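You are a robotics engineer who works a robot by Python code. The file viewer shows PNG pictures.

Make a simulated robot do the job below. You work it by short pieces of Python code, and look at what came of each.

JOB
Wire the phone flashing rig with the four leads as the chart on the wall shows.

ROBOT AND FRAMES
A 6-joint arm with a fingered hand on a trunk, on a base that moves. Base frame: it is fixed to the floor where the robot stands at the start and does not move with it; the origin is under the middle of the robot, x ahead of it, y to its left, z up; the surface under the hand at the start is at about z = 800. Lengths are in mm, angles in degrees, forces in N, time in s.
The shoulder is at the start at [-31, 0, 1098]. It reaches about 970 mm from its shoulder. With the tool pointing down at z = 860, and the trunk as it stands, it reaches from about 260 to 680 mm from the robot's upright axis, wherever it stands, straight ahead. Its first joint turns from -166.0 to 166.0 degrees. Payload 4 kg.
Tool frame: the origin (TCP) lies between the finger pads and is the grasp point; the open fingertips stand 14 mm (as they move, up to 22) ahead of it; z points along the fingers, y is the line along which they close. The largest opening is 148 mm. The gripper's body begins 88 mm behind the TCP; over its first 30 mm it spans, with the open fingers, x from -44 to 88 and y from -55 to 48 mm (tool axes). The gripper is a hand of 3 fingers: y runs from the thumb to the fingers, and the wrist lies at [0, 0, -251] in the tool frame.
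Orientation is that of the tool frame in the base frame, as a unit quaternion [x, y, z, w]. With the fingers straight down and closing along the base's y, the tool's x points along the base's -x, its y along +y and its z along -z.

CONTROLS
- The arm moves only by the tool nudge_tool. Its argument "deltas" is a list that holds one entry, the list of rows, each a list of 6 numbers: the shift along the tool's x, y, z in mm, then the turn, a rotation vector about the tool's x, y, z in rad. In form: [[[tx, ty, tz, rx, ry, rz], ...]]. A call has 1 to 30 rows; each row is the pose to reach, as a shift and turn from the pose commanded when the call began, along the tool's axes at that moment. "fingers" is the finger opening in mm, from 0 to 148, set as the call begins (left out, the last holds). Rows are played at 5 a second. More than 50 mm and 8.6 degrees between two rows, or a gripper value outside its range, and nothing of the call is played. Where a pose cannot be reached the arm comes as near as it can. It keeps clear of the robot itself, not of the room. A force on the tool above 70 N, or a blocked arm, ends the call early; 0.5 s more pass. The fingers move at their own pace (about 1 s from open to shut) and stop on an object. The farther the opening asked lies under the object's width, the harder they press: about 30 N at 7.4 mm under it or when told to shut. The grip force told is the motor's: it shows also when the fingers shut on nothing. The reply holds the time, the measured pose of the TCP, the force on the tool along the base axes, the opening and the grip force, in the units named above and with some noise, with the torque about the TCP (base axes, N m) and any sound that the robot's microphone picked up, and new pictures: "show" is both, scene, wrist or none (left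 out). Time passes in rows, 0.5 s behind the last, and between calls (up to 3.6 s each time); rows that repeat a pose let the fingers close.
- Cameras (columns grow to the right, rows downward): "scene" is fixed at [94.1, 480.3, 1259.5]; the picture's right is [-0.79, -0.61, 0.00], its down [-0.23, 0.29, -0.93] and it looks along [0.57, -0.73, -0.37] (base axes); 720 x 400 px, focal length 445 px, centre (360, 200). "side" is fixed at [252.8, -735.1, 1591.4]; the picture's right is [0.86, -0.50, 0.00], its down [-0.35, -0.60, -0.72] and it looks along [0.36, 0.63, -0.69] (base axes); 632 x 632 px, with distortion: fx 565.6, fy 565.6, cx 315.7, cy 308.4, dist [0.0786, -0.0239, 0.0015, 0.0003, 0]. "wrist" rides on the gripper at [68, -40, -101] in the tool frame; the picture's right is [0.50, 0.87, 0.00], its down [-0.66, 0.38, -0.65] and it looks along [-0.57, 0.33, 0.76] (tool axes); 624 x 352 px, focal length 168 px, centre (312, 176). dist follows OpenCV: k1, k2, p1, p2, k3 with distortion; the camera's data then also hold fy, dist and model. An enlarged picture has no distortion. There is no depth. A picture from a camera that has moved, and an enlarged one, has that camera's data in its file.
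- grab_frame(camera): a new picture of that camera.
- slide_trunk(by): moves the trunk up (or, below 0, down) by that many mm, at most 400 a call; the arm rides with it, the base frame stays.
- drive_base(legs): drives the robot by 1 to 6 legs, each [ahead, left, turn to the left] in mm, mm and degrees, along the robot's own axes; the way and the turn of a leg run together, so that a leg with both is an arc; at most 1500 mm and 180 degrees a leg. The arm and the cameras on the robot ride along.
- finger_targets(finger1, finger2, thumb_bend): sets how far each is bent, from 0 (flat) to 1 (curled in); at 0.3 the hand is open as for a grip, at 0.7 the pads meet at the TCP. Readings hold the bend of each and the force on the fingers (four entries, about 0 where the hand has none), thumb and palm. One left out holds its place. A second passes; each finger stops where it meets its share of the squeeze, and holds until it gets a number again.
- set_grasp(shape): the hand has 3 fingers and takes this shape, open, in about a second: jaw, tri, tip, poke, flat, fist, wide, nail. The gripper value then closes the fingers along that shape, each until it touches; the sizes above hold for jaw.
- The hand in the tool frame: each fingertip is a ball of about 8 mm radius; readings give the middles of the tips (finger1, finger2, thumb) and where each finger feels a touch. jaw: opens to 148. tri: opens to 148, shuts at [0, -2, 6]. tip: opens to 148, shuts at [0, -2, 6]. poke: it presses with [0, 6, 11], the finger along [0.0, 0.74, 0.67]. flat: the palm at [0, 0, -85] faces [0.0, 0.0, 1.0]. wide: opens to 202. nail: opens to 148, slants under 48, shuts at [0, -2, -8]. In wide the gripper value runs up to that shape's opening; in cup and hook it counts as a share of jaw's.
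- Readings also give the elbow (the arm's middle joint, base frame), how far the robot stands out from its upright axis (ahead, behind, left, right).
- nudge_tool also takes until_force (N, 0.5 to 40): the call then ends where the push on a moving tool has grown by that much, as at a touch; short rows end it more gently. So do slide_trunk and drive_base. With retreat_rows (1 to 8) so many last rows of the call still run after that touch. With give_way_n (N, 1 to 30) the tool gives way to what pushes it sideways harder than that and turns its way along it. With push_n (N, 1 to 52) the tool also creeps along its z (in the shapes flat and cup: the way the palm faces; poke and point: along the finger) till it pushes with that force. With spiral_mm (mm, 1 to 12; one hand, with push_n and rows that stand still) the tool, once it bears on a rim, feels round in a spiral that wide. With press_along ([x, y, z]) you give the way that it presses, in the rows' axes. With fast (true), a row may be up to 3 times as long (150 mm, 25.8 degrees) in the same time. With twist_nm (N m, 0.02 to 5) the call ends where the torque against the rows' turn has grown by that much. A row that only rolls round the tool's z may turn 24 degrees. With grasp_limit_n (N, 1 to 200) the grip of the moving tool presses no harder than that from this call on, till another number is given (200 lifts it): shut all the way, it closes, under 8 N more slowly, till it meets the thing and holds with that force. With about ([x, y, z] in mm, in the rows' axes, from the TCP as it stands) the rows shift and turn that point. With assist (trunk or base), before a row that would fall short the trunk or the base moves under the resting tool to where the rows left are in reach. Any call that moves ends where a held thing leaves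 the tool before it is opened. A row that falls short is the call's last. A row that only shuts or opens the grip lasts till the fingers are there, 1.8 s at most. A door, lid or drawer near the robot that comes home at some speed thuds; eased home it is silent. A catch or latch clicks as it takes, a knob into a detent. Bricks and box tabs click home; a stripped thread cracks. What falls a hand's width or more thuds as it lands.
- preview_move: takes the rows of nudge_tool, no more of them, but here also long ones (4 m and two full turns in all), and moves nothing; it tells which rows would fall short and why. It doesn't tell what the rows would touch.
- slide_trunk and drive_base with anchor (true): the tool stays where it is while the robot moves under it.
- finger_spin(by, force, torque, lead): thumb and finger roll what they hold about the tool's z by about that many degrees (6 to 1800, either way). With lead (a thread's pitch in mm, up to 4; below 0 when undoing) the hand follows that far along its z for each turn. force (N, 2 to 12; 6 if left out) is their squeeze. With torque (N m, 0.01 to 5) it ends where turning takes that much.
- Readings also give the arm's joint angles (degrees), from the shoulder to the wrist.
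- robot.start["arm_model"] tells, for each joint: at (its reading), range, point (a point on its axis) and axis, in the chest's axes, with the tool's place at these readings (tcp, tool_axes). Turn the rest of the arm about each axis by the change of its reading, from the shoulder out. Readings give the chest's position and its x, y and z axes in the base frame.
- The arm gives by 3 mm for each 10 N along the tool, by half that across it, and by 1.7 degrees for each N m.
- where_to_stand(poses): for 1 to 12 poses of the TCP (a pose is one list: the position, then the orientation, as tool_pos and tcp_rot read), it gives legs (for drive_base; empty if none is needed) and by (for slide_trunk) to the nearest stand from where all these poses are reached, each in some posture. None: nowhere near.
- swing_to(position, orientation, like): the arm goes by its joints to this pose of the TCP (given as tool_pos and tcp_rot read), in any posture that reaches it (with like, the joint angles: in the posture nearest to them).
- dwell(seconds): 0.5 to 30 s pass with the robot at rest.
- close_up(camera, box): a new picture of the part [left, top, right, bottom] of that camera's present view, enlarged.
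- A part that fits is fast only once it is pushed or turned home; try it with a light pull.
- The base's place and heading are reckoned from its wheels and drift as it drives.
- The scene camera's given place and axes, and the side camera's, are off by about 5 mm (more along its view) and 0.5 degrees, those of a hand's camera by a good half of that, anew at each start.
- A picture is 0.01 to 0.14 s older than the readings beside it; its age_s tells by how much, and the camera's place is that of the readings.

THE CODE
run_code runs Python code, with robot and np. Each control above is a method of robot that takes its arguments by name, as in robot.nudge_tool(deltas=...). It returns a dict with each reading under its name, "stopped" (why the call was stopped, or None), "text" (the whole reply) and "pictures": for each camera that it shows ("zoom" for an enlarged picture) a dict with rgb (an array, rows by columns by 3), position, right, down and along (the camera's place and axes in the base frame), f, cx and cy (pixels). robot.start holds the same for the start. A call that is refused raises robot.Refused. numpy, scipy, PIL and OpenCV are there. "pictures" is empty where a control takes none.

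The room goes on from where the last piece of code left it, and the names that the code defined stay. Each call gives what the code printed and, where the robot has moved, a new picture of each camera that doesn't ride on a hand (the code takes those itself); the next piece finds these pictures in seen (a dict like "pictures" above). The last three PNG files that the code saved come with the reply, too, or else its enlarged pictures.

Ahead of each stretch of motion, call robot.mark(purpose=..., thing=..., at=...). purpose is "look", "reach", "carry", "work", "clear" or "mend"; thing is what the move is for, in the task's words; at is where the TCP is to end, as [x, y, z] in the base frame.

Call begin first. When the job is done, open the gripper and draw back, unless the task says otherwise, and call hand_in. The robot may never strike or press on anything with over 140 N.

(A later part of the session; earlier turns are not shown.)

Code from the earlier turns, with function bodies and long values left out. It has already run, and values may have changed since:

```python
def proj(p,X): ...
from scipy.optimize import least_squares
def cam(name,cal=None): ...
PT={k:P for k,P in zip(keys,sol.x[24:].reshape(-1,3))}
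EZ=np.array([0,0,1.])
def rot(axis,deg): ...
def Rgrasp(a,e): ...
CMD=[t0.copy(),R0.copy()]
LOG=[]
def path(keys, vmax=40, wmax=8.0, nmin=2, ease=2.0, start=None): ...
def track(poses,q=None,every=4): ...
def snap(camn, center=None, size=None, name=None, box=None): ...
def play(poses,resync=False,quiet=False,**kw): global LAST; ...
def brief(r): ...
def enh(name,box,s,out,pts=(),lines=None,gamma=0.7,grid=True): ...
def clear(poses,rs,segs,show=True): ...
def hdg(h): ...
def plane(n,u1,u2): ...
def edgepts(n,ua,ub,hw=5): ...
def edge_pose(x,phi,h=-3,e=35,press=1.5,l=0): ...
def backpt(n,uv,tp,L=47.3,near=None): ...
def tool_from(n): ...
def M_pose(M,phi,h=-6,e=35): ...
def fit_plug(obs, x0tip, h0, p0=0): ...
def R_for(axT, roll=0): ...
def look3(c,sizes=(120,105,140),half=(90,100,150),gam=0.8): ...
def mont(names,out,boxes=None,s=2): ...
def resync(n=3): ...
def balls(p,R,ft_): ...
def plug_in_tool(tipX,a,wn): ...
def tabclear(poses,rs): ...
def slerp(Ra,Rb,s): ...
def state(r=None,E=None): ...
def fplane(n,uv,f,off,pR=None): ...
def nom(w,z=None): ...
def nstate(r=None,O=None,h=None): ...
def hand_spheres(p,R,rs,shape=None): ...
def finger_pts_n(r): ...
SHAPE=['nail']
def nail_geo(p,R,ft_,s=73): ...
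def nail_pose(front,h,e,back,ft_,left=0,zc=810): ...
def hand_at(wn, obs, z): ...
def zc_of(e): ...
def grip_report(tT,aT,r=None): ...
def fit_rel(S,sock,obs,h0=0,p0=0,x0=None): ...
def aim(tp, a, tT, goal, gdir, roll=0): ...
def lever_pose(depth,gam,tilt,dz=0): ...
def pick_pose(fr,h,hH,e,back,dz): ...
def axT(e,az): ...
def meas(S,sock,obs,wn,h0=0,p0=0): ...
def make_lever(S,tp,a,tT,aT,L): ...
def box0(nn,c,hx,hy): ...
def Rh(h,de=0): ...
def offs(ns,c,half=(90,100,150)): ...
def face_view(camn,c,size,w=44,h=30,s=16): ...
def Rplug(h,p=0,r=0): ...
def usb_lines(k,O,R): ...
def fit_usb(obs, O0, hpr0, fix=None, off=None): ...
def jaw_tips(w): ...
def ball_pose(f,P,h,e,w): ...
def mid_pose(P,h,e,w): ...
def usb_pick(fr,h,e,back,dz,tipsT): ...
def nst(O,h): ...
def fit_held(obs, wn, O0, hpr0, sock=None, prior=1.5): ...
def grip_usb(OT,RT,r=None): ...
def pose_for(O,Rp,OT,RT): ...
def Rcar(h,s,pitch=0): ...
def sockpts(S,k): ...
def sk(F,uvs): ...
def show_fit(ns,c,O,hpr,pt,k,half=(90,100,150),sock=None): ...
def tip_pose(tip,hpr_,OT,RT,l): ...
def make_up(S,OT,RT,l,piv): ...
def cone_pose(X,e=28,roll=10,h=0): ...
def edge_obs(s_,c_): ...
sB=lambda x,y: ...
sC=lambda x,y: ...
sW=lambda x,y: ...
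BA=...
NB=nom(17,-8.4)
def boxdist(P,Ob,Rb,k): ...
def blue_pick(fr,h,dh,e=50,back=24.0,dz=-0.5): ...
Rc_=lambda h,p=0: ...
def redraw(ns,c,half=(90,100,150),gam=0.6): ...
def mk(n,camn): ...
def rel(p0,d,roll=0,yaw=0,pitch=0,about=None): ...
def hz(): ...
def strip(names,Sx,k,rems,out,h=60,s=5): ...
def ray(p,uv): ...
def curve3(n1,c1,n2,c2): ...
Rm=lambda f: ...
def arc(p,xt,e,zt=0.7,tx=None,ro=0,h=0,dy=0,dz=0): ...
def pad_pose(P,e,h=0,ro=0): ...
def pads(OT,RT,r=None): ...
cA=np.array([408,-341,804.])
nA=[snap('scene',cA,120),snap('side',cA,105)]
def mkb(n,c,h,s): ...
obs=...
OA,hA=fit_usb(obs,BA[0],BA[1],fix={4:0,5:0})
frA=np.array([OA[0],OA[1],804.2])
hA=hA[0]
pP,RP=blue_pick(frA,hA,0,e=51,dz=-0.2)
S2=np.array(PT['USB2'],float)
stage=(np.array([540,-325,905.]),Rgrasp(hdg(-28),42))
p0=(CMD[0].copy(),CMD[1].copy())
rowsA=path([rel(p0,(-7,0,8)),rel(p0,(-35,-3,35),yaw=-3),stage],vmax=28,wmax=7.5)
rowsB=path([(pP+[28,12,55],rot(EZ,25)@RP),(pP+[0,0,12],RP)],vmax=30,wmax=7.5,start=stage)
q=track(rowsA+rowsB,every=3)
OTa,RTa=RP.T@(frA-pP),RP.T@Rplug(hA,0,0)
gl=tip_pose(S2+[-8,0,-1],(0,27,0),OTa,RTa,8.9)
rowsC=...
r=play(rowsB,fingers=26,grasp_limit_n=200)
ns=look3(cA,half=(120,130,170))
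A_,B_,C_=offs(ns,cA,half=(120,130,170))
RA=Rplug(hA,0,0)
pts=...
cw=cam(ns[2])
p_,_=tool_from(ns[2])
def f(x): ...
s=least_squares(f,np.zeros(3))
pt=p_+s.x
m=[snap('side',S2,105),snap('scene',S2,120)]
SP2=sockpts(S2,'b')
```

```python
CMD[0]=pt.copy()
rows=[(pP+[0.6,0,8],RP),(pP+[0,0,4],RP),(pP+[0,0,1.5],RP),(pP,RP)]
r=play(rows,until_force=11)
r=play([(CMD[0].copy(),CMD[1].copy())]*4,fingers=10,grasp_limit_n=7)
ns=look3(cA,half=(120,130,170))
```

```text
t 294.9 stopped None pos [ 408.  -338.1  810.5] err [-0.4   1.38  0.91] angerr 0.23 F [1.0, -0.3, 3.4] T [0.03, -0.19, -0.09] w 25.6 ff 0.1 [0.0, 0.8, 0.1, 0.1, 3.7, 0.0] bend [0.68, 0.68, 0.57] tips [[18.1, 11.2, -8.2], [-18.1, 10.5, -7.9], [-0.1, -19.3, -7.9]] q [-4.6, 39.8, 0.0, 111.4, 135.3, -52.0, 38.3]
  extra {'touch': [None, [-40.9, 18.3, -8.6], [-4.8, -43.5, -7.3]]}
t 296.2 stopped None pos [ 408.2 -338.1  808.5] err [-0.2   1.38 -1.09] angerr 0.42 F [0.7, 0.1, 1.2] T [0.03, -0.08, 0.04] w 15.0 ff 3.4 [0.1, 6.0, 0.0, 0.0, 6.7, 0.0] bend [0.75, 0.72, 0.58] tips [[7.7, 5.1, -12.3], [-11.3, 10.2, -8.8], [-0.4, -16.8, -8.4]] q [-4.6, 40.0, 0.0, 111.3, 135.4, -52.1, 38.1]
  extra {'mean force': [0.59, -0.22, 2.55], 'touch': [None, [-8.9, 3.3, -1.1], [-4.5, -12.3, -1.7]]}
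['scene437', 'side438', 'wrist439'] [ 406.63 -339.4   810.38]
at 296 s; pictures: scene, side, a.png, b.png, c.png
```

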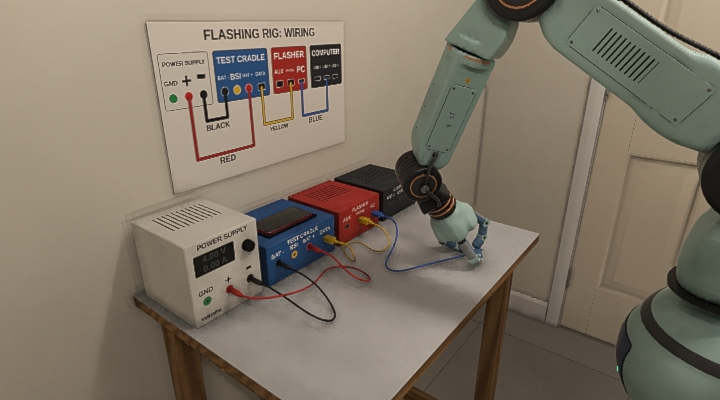

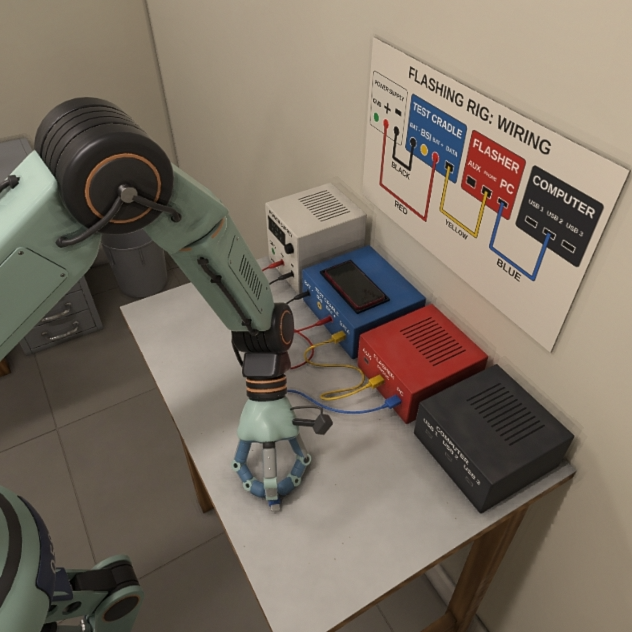

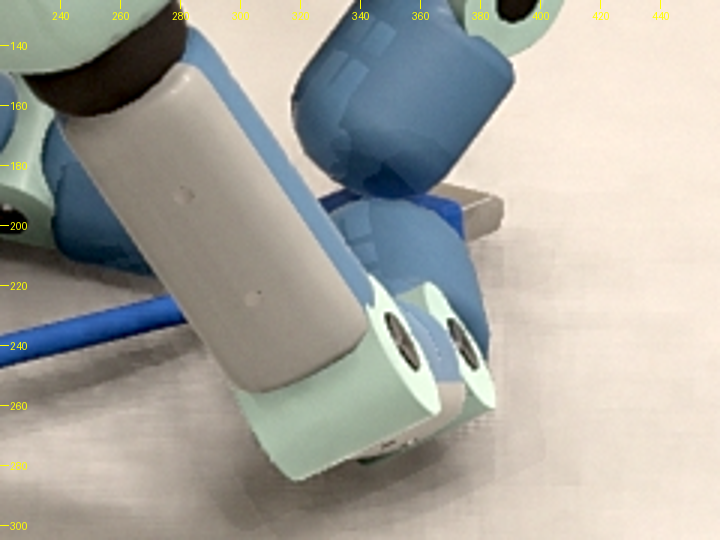

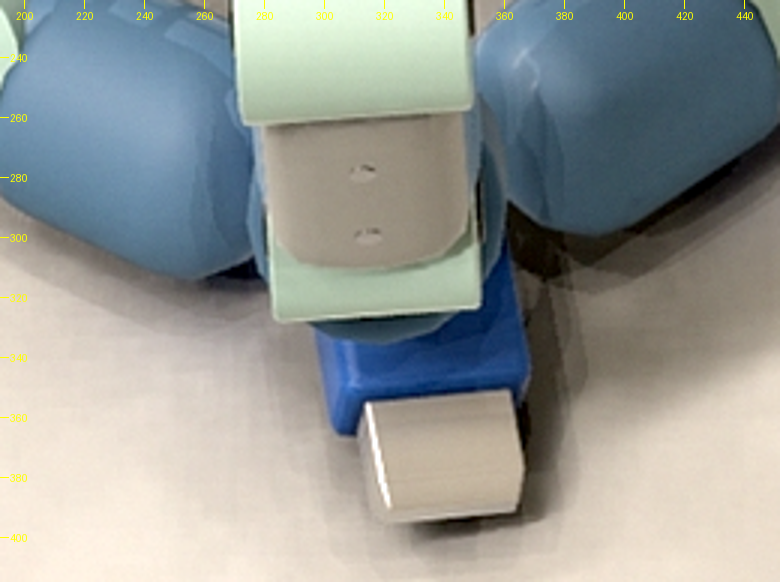

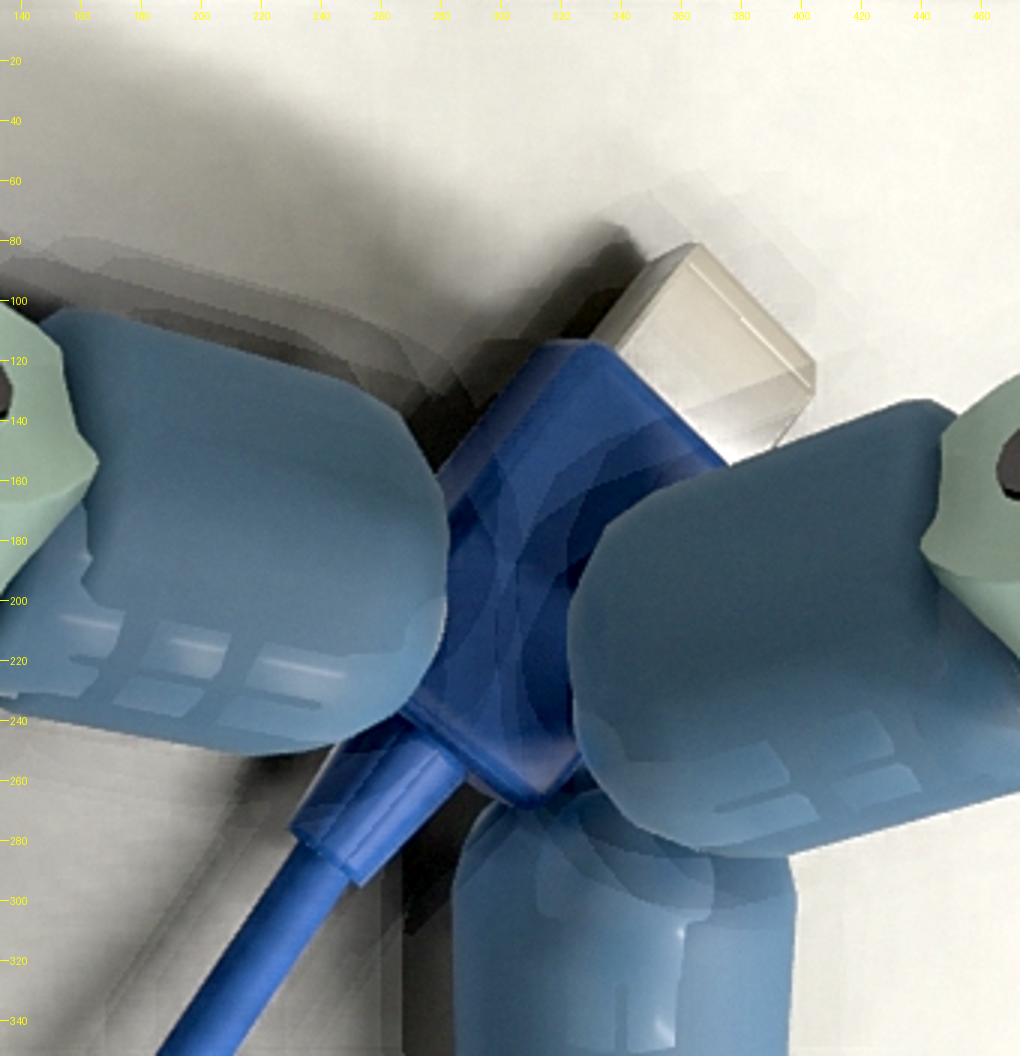

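```python
A_,B_,C_=offs(ns,cA,half=(120,130,170))
obs=[A_(503,200)+((8.9,-5.3,1.1),),
B_(338,434)+((-0.3,-7.5,-3.65),),B_(528,362)+((-0.3,7.5,3.65),),B_(368,402)+((0,-6,2.25),),B_(512,390)+((0,6,2.25),),B_(388,521)+((8.9,-5.3,-1.1),),B_(518,511)+((8.9,5.3,-1.1),),
C_(543,341)+((-0.3,7.5,-3.65),),C_(601,342)+((-0.3,7.5,3.65),),C_(689,264)+((7.4,6,2.25),),C_(813,389)+((7.4,-6,2.25),),C_(655,259)+((7.4,6,-2.25),),C_(527,808)+((-22.9,-7.5,3.65),),C_(325,858)+((-32.2,0,0),)]
O,hpr,OT,RT,pt=fit_held(obs,ns[2],frA,(hA,0,0))
grip_usb(OT,RT);show_fit(ns,cA,O,hpr,pt,'b',half=(120,130,170))
```

```text
O [ 405.98 -352.87  806.61] h,p,r [-108.06    0.79   -9.83] hand [ 408.69 -339.72  810.82] vs CMD [ 0.29 -0.24  1.23] 
res [ 0.2  0.2  0.5  1.1  1.   2.5 -0.5 -0.5 -0.2 -2.  -0.1  0.2 -0.6 -1.4  0.4 -0.4 -0.3  0.5 -0.5 -1.1  0.5  1.4 -1.  -0.2  1.7  1.2 -0.8 -1.3  0.1 -0.1  0.6]
in tool O [ 8.09  0.95 11.48] axis [0.74 0.28 0.61] off z 52.2
0 ball [-12.1  -5.9  21.4] joint [ -1.3 -10.   36.7] c1 [-14.5  -8.5   8.6] c2 [-13.2   1.2  10.2] touch None
1 ball [-26.1 -17.9   5.3] joint [-38.7 -31.9   1.6] c1 [-19.4  -7.5   0.4] c2 [-13.3 -14.2   4.7] touch [-19.6  -8.2   0.1]
2 ball [-24.6  15.6   8.2] joint [-33.1  32.8   9.8] c1 [-13.3   9.2   5.8] c2 [-20.7   6.1  -0.2] touch [-21.1   8.    0.9]
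at 296 s; pictures: a.png, b.png, c.png
```

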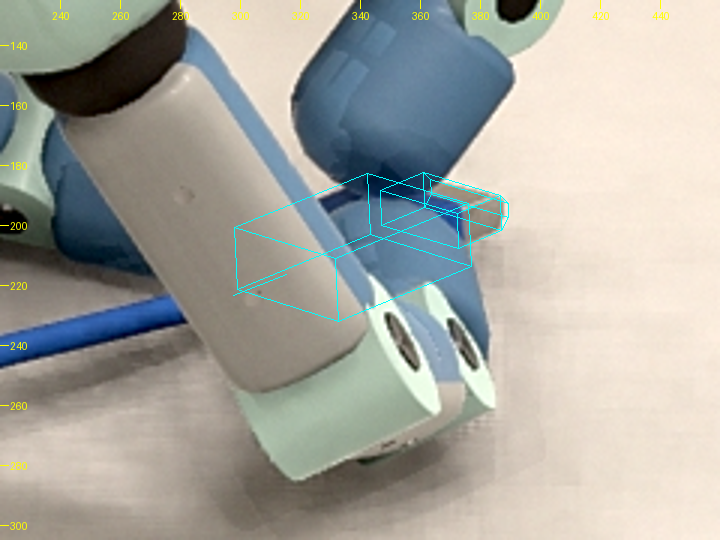

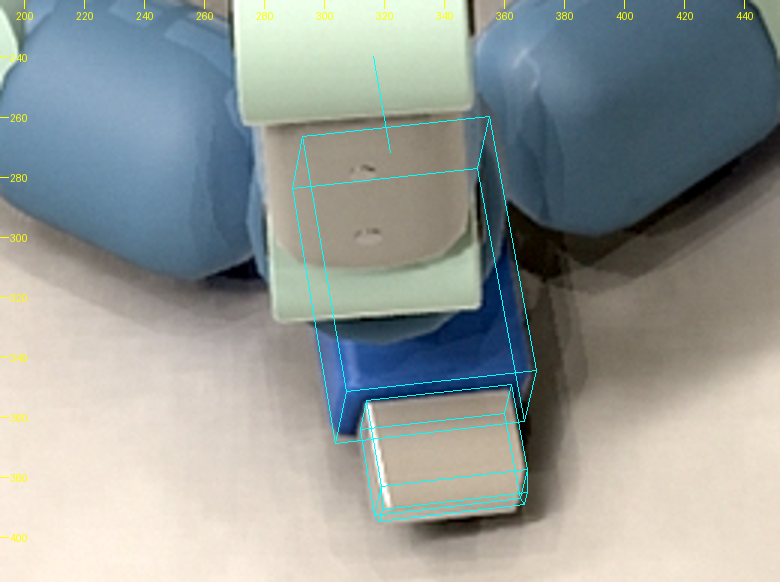

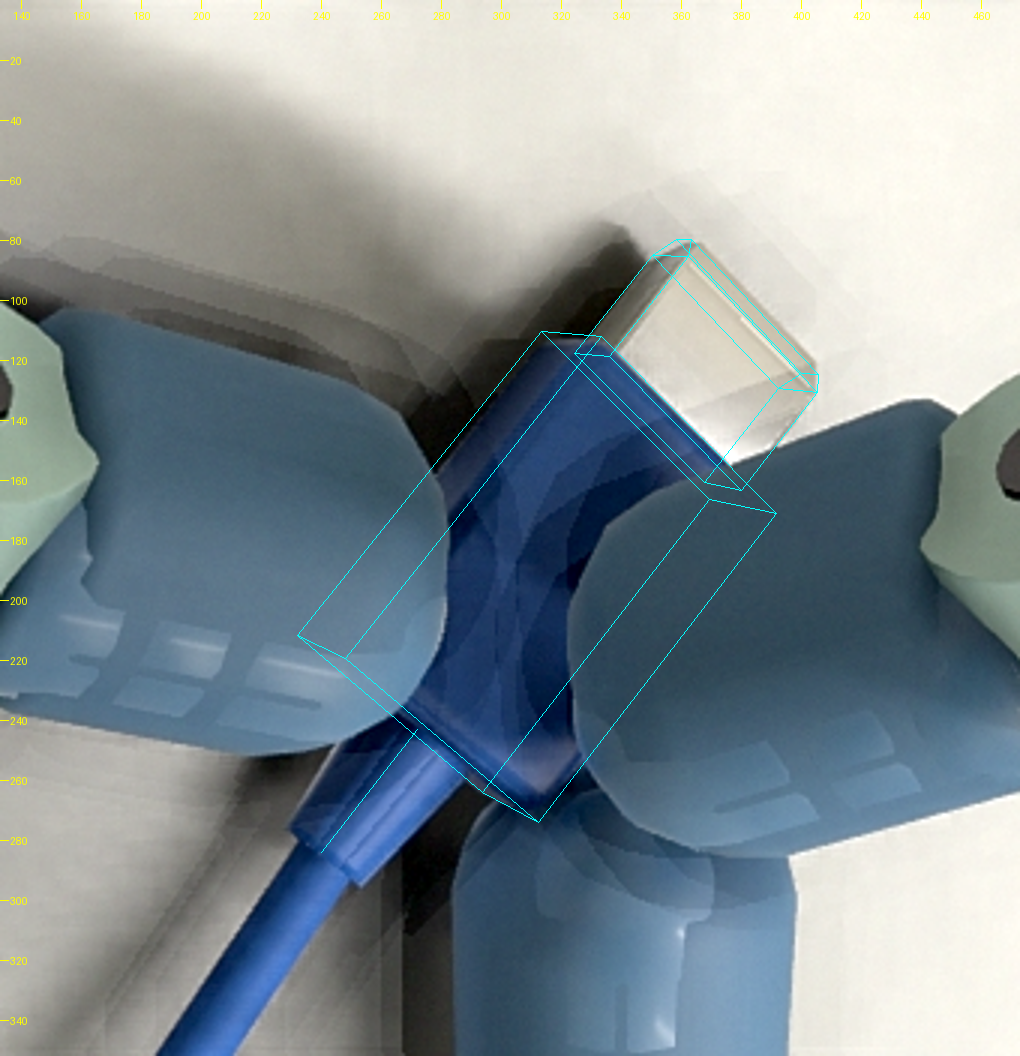

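```python
CMD[0]=pt.copy();S=S2.copy();SP=sockpts(S,'b')
gl=tip_pose(S+[-7,0,-2],(0,26,0),OT,RT,8.9)
k2=tip_pose(S+[-22,2,26],(-3,18,-1),OT,RT,8.9)
k1=tip_pose(np.array([565,-428,872.]),(-28,12,-3),OT,RT,8.9)
k0=(np.array([462,-376,856.]),rot(EZ,40)@RP)
rows=[(CMD[0]+[0,0,4],RP),(CMD[0]+[0,0,10],RP)]
rows+=path([(CMD[0]+[3,-2,22],rot(EZ,3)@RP),k0,k1,k2,gl],vmax=30,wmax=7.5,start=rows[-1])
segB=[([636,-309.5,842.7],[660,-309.5,842.7],9)]
cl=clear(rows,[10,16,16.5],segB,show=False);print(len(rows),cl[-5:]);track(rows,every=5)
robot.mark(purpose='carry',thing='blue plug to computer USB 2',at=list(gl[0]))
r=play(rows)
c2=S+np.array([-18,0,-10.0])
ns=look3(c2,sizes=(120,105,200),half=(170,170,170),gam=0.6)
```

```text
20 [[86.44 69.48 48.64]
 [80.64 47.38 45.55]
 [76.87 28.57 37.78]
 [72.5  20.83 15.34]
 [72.23 19.11  6.92]]
0 [ 408.69 -339.72  814.82] [ -4.36  39.13   0.   111.74 135.17 -52.06  37.96] 0.0
5 [ 435.11 -358.17  848.74] [ -4.27  32.15   0.   119.2  118.2  -45.88  32.23] 0.0
10 [ 495.3  -396.83  865.25] [  4.4   27.93   0.   129.62  61.17 -34.52  49.6 ] 0.0
15 [ 581.05 -426.73  870.12] [ 21.74  34.17   0.   124.28 -13.99 -40.45  80.21] 0.0
19 [ 629.57 -435.5   834.74] [ 28.05  48.46   0.   111.48 -36.89 -56.09  85.24] 0.0
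t 300.7 stopped None pos [ 628.9 -432.8  830.4] err [-0.67  2.7  -4.34] angerr 0.38 F [0.2, 0.2, -0.3] T [0.01, -0.01, 0.02] w 15.1 ff 3.1 [0.1, 3.5, 0.0, 0.0, 3.4, 0.0] bend [0.73, 0.71, 0.58] tips [[9.8, 5.9, -9.9], [-14.1, 8.1, -7.8], [-0.4, -16.8, -8.4]] q [27.6, 48.9, 0.0, 111.4, -36.2, -55.8, 84.7]
  extra {'touch': [None, [-12.1, 2.5, -1.8], [-4.5, -12.0, -2.5]]}
['scene440', 'side441', 'wrist442'] [ 629.79 -435.32  829.67]
at 301 s; pictures: scene, side, a.png, b.png, c.png
```

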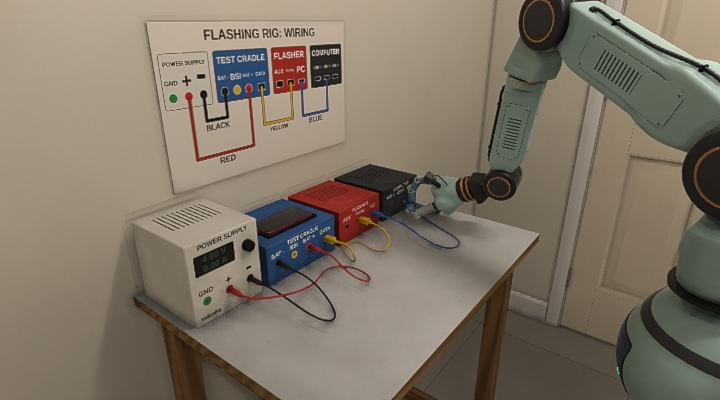

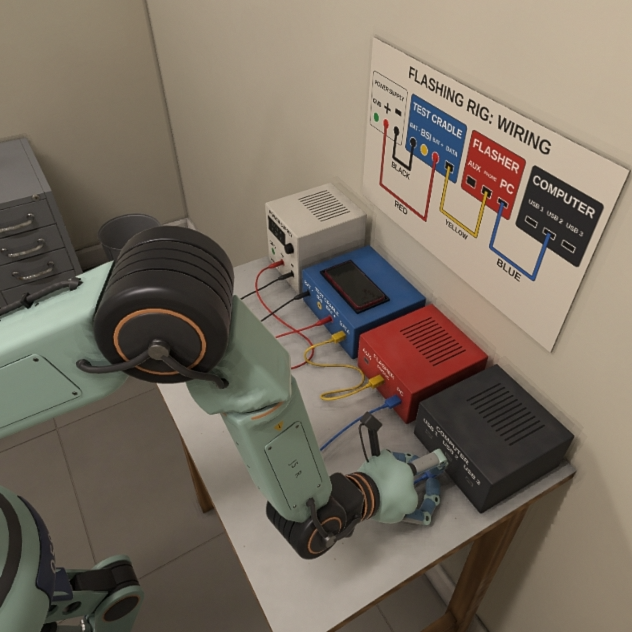

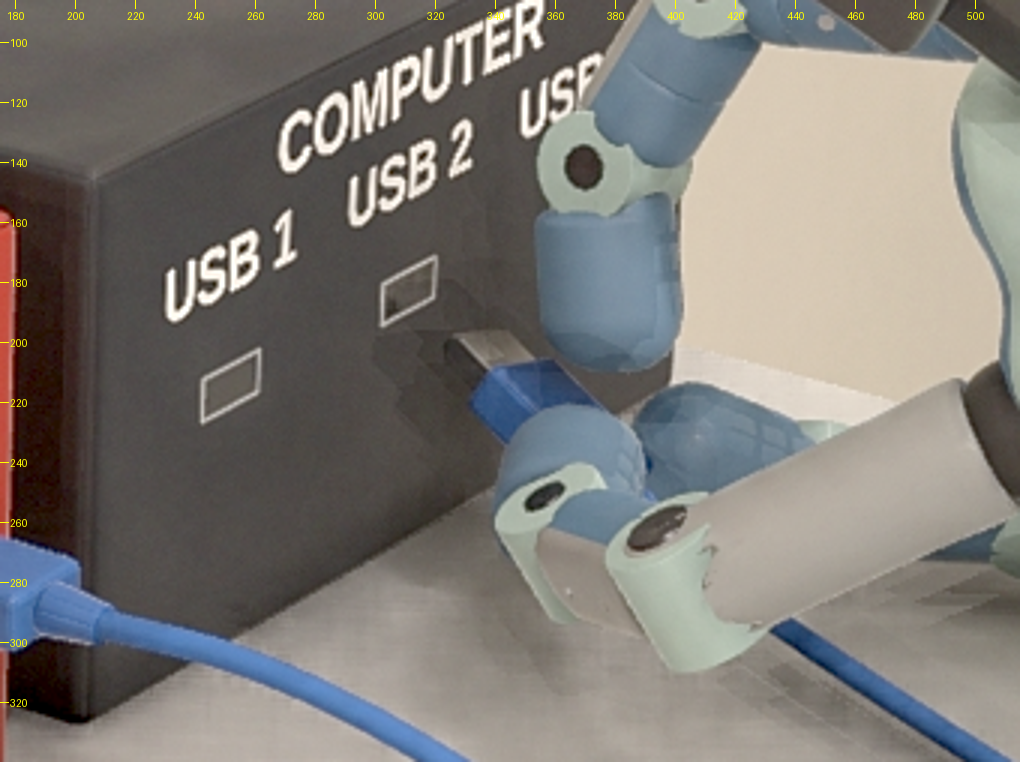

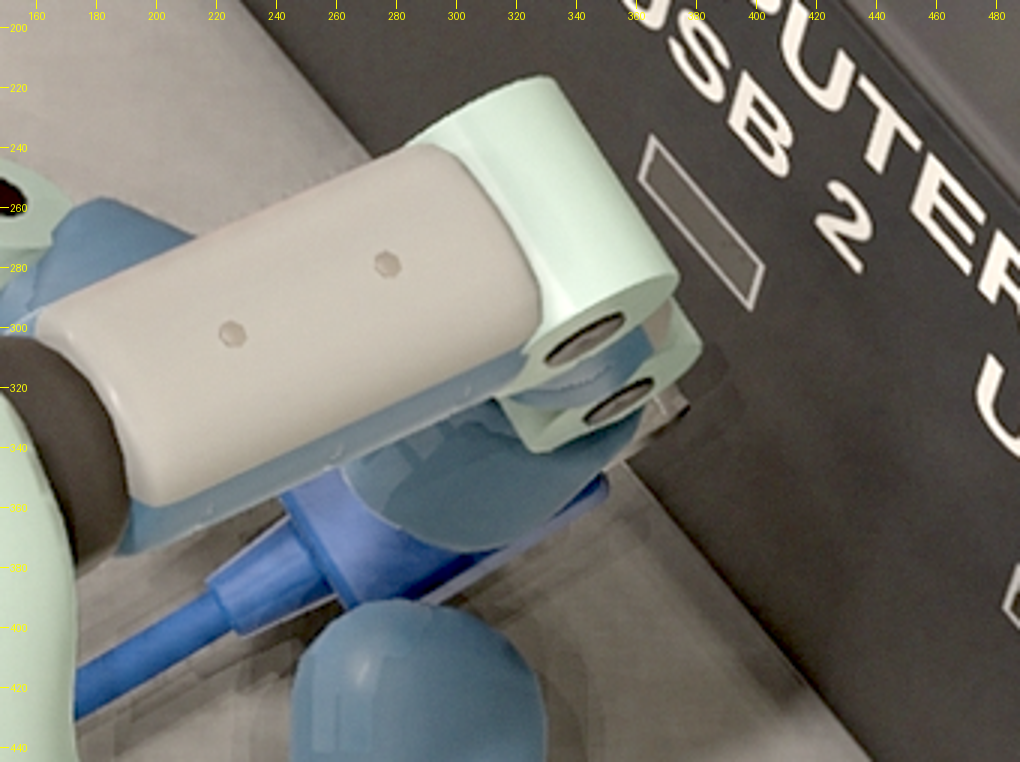

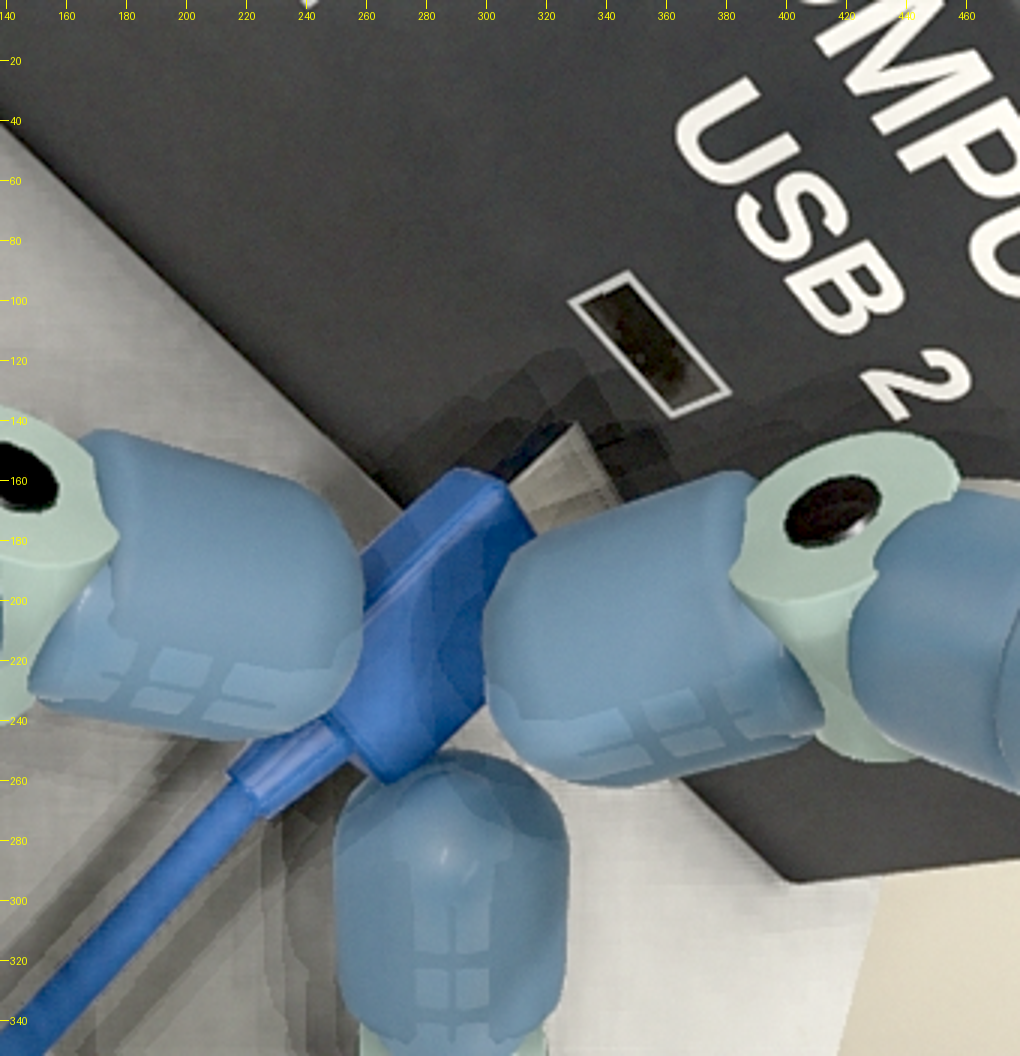

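```python
A_,B_,C_=offs(ns,c2,half=(170,170,170))
sock=sk(A_,[(380,287),(438,255),(436,299),(380,328)])+sk(B_,[(652,134),(766,267),(752,312),(637,179)])+sk(C_,[(629,269),(733,394),(672,419),(567,301)])
obs=[A_(459,336)+((7.4,6,2.25),),A_(506,331)+((7.4,-6,2.25),),A_(487,367)+((-0.3,7.5,3.65),),A_(553,360)+((-0.3,-7.5,3.65),),A_(470,402)+((-0.3,7.5,-3.65),),
B_(691,407)+((8.9,-5.3,1.1),),B_(608,485)+((-0.3,-7.5,-1),),B_(281,494)+((-22.9,7.5,3.65),),B_(224,609)+((-32.2,0,0),),
C_(461,468)+((-0.3,7.5,-3.65),),C_(503,483)+((-0.3,7.5,3.65),),C_(570,430)+((7.4,6,2.25),),C_(388,782)+((-22.9,-7.5,3.65),),C_(249,797)+((-32.2,0,0),)]
O,hpr,OT2,RT2,pt=fit_held(obs,ns[2],S+[-15,0,-9],(0,26,10),sock)
print('tip',O+Rplug(*hpr)[:,0]*8.9-S);grip_usb(OT2,RT2);show_fit(ns,c2,O,hpr,pt,'b',half=(170,170,170))
```

```text
O [ 642.96 -436.44  831.52] h,p,r [-8.9  28.49 18.13] hand [ 628.84 -435.63  831.42] vs CMD [-0.73 -0.13 -3.32] 
res [ 1.2  0.5 -0.5  1.3  3.6  0.1 -1.   1.2 -0.6  0.8 -1.5 -0.5  1.   1.7 -2.6 -6.5  4.2  2.4 -0.6 -0.8  0.5  1.2 -0.2  1.2  1.6  1.   0.3 -1.1 -0.2 -0.2  0.5 -0.5 -0.7 -0.1 -0.7 -0.1 -0.3 -0.1 -1.5]
in tool O [ 5.53  3.37 12.57] axis [0.72 0.41 0.56] off z 55.8
tip [-7.61 -4.38 -7.03]
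0 ball [-6.8  1.9 23.5] joint [ 5.3  3.  38.4] c1 [-9.4 -4.1 11.9] c2 [-9.4  5.9 11.1] touch None
1 ball [-25.2 -15.4   9.8] joint [-36.  -31.2  10.6] c1 [-20.3  -5.8   2.1] c2 [-13.1 -10.4   7.3] touch [-21.1  -7.7   3.7]
2 ball [-25.9  17.6   7.3] joint [-36.5  33.4   5.6] c1 [-13.9  12.2   5.7] c2 [-21.    6.8   1.2] touch [-22.    8.6   2.6]
at 301 s; pictures: a.png, b.png, c.png
```

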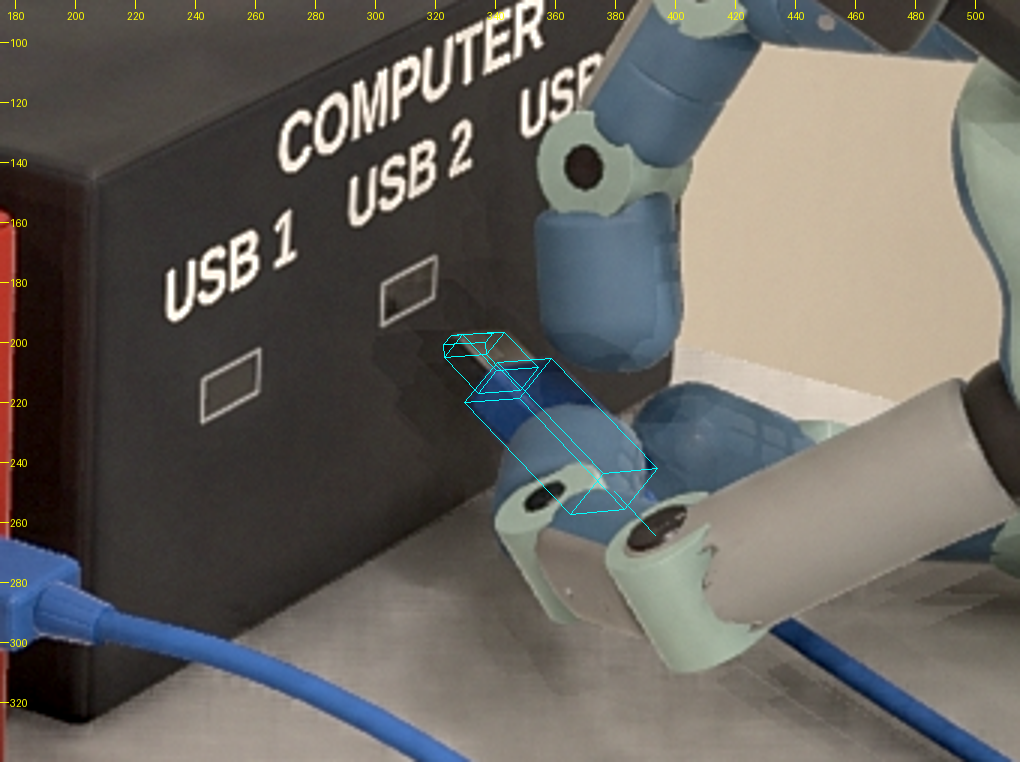

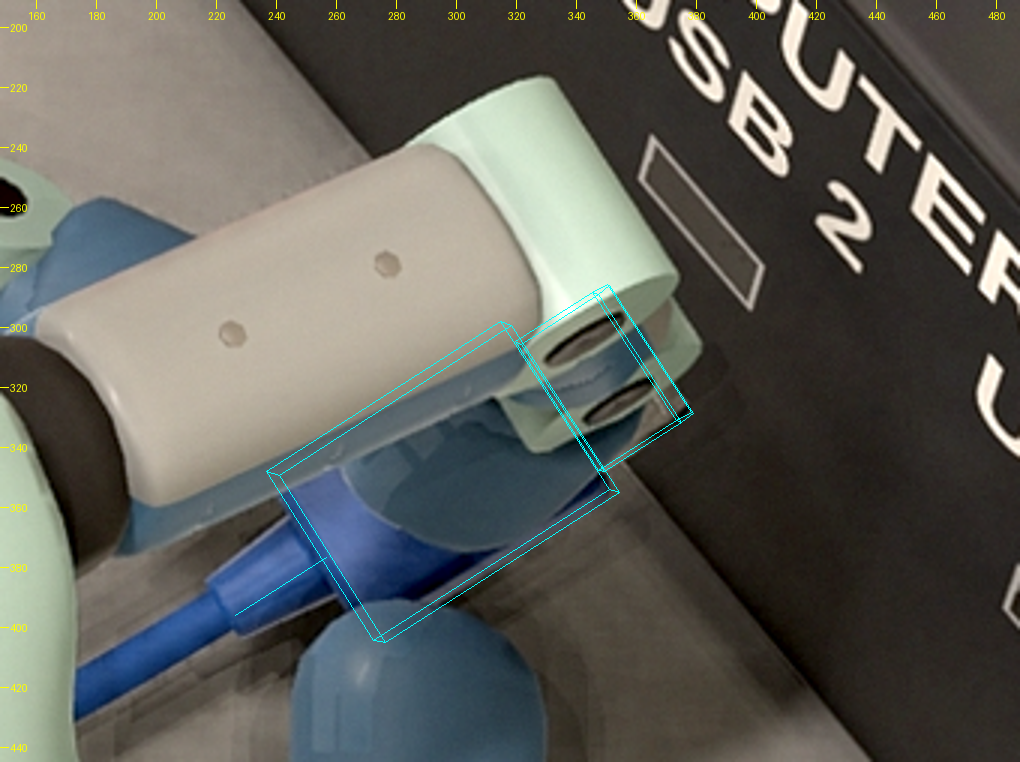

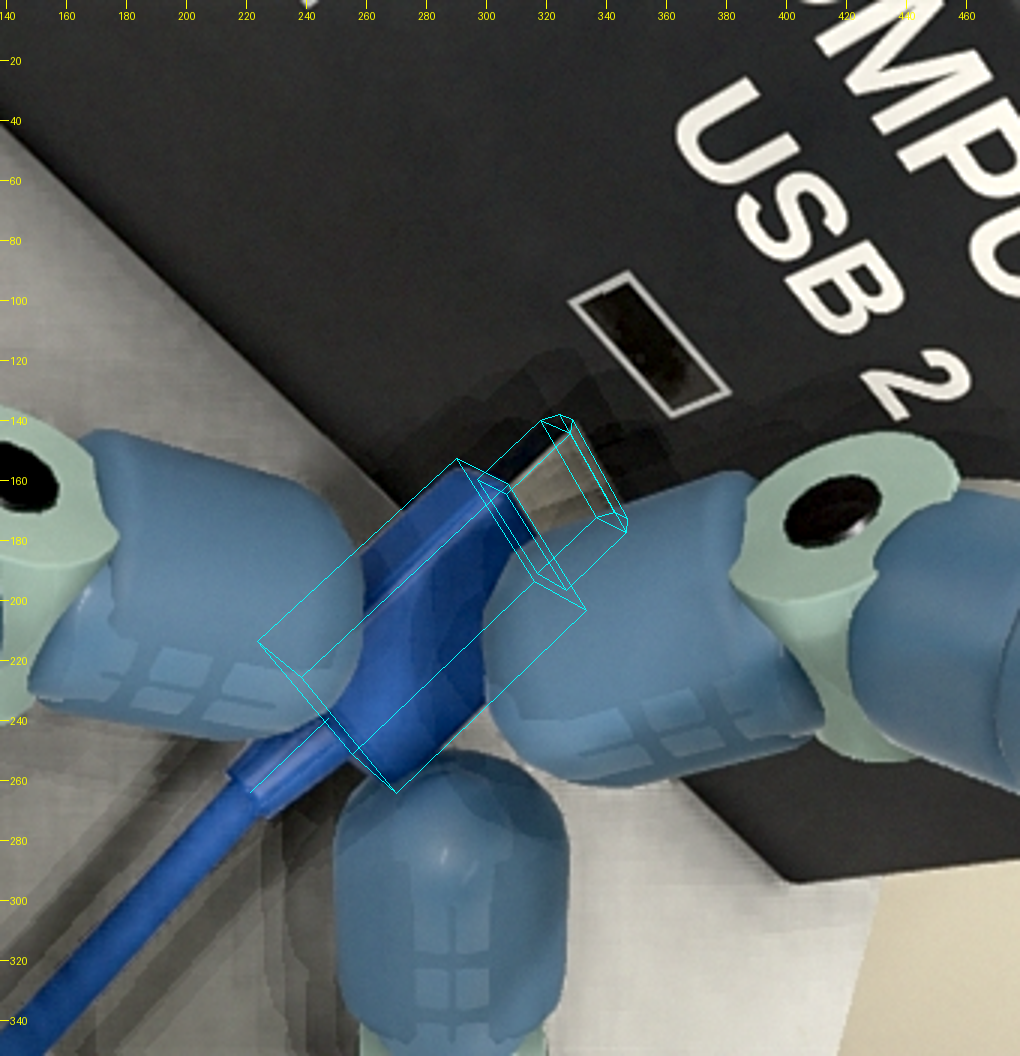

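```python
OT,RT=OT2,RT2;CMD[0]=pt.copy()
gl=tip_pose(S+[-2.5,0,-1],(0,29,0),OT,RT,8.9)
rows=path([gl],vmax=4,wmax=6,ease=1.5);print(len(rows),clear(rows,[11,16,16.5],segB,show=False).min(0))
r=play(rows)
c=S+np.array([-12,0,-6.0])
ns=look3(c,gam=0.55)
```

```text
5 [69.57 13.95  5.44]
t 302.2 stopped None pos [ 635.1 -431.2  836.2] err [ 1.21  1.32 -1.15] angerr 0.73 F [-0.3, -0.1, -0.2] T [-0.01, 0.02, 0.0] w 16.0 ff 3.0 [0.0, 3.4, 0.1, 0.1, 3.4, 0.1] bend [0.73, 0.71, 0.58] tips [[10.8, 6.1, -10.0], [-14.5, 8.3, -7.5], [-0.4, -16.8, -8.4]] q [23.6, 46.8, 0.0, 113.7, -23.4, -53.4, 64.2]
  extra {'touch': [None, [-13.0, 1.8, -1.3], [-4.7, -12.1, -1.8]]}
['scene443', 'side444', 'wrist445'] [ 634.39 -431.67  837.16]
at 302 s; pictures: scene, side, a.png, b.png, c.png
```

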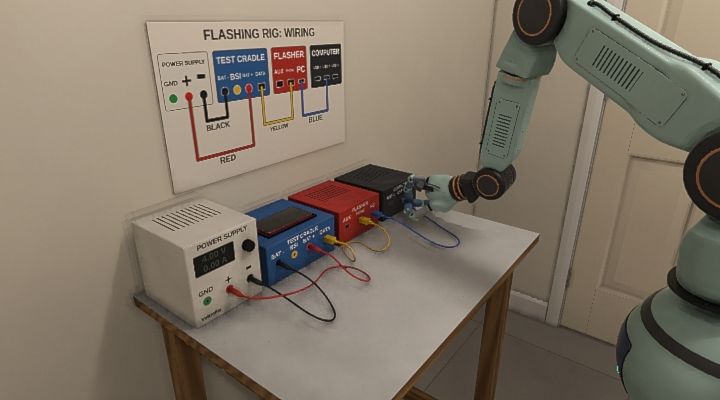

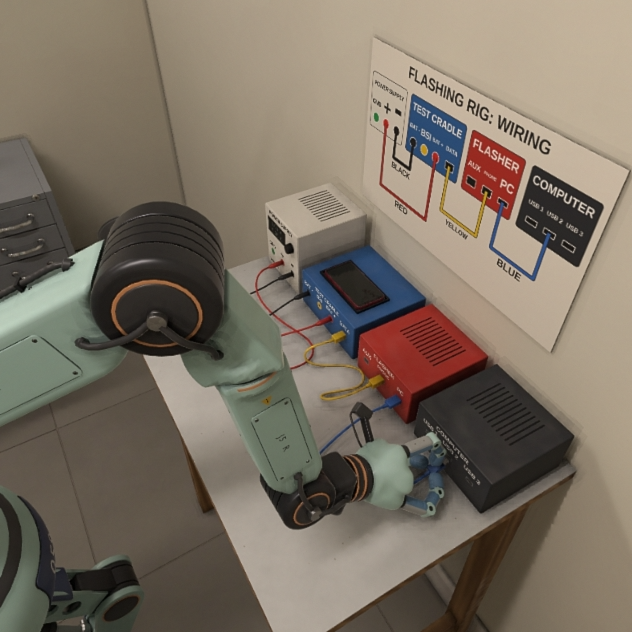

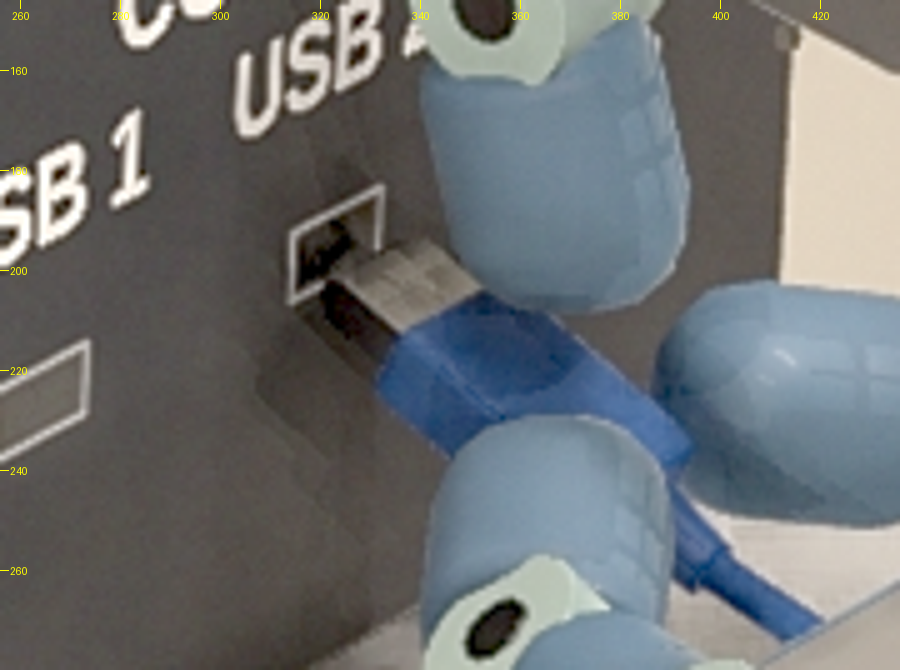

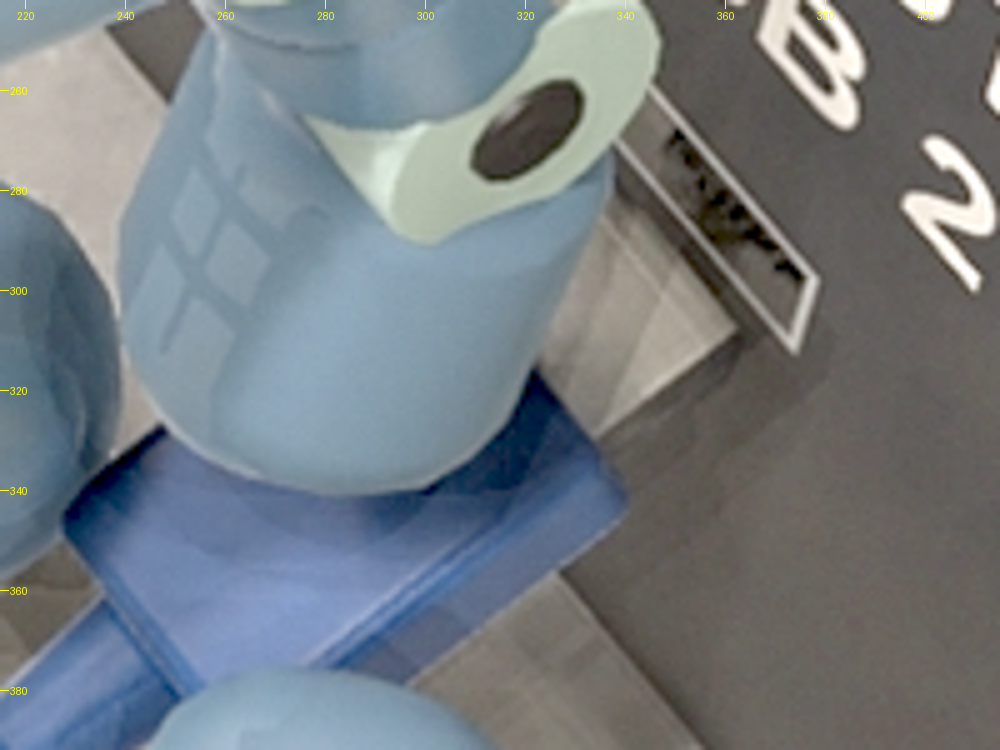

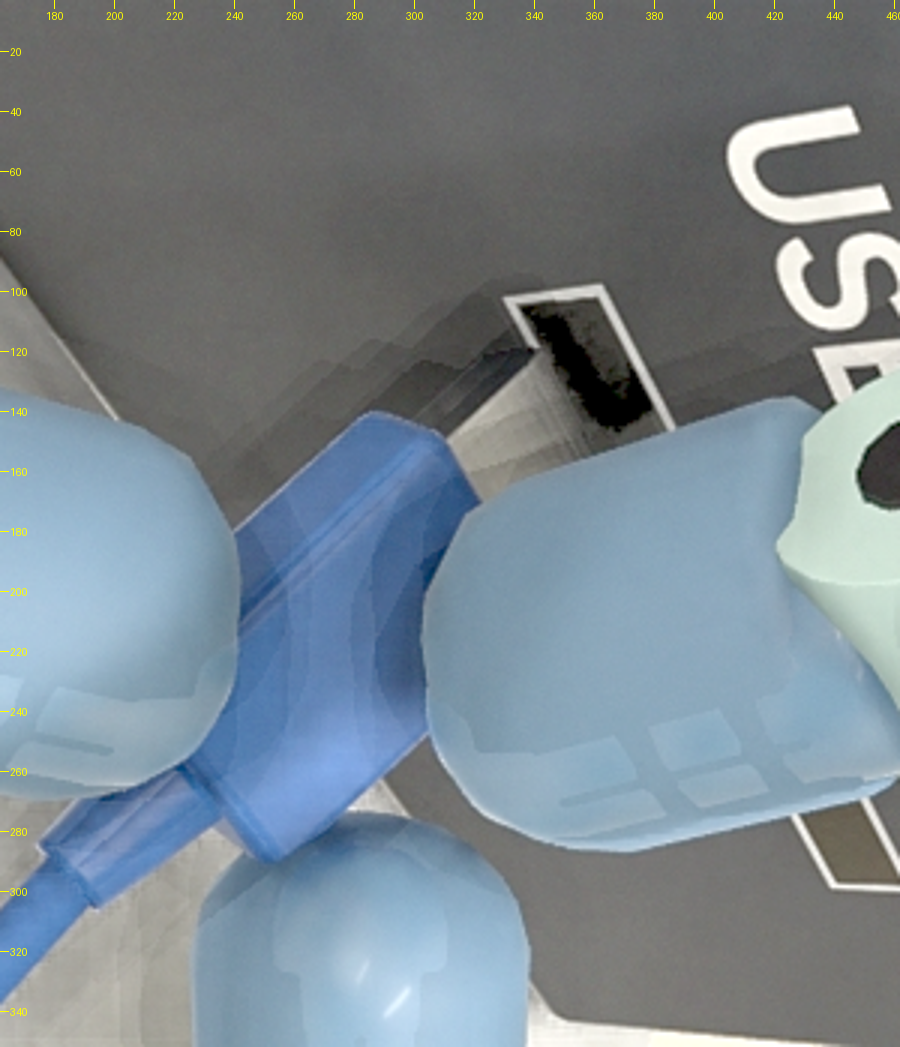

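```python
A_,B_,C_=offs(ns,c)
sock=sk(A_,[(289,232),(386,181),None,(287,307)])+sk(B_,[None,(821,279),(796,357),None])+sk(C_,[(604,283),None,None,(501,297)])
obs=[A_(342,281)+((7.4,6,2.25),),A_(432,238)+((7.4,-6,2.25),),A_(398,337)+((-0.3,7.5,3.65),),A_(376,383)+((-0.3,7.5,-3.65),),A_(694,448)+((-22.9,-7.5,3.65),),A_(714,569)+((-32.2,0,0),),
B_(738,328)+((8.9,-5.3,1.1),),B_(709,346)+((7.4,-6,2.25),),B_(630,498)+((-0.3,-7.5,-3.65),),B_(600,452)+((-0.3,-7.5,3.65),),B_(62,523)+((-22.9,7.5,3.65),),
C_(373,411)+((-0.3,7.5,-3.65),),C_(441,434)+((-0.3,7.5,3.65),),C_(528,366)+((7.4,6,2.25),),C_(272,862)+((-22.9,-7.5,3.65),),C_(68,877)+((-32.2,0,0),)]
O,hpr,OT2,RT2,pt=fit_held(obs,ns[2],S+[-10,0,-5],(0,29,0),sock)
print('tip',O+Rplug(*hpr)[:,0]*8.9-S);grip_usb(OT2,RT2);show_fit(ns,c,O,hpr,pt,'b')
```

```text
O [ 647.79 -433.36  837.17] h,p,r [-1.38 28.05 -1.95] hand [ 634.07 -432.44  837.09] vs CMD [ 0.19  0.08 -0.26] 
res [ 0.8 -0.1 -1.3 -0.1  1.8 -0.9 -0.7  1.7  0.5 -0.2 -1.   1.2 -1.7 -1.   0.  -0.   1.5  0.9 -0.   1.4  0.2 -1.8 -0.4 -0.6 -0.9  0.7  0.3 -0.1  1.5  1.5  0.3 -1.   0.1 -0.2 -0.6 -0.2  0.1  0.  -0.1]
in tool O [ 5.23  3.4  12.25] axis [0.7  0.42 0.58] off z 54.8
tip [-2.65 -0.27 -1.44]
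0 ball [-6.1  1.2 23.9] joint [ 5.7  1.9 39.1] c1 [-8.4 -4.3 12. ] c2 [-8.5  5.7 11.7] touch None
1 ball [-24.7 -16.5   8.2] joint [-35.2 -32.6   8. ] c1 [-19.8  -6.5   1. ] c2 [-12.7 -11.2   6.1] touch [-21.2  -8.    1.8]
2 ball [-26.   16.9   7.5] joint [-36.9  32.6   6.3] c1 [-13.8  11.8   5.9] c2 [-20.8   6.5   1.1] touch [-21.6   8.2   1.8]
at 302 s; pictures: a.png, b.png, c.png
```

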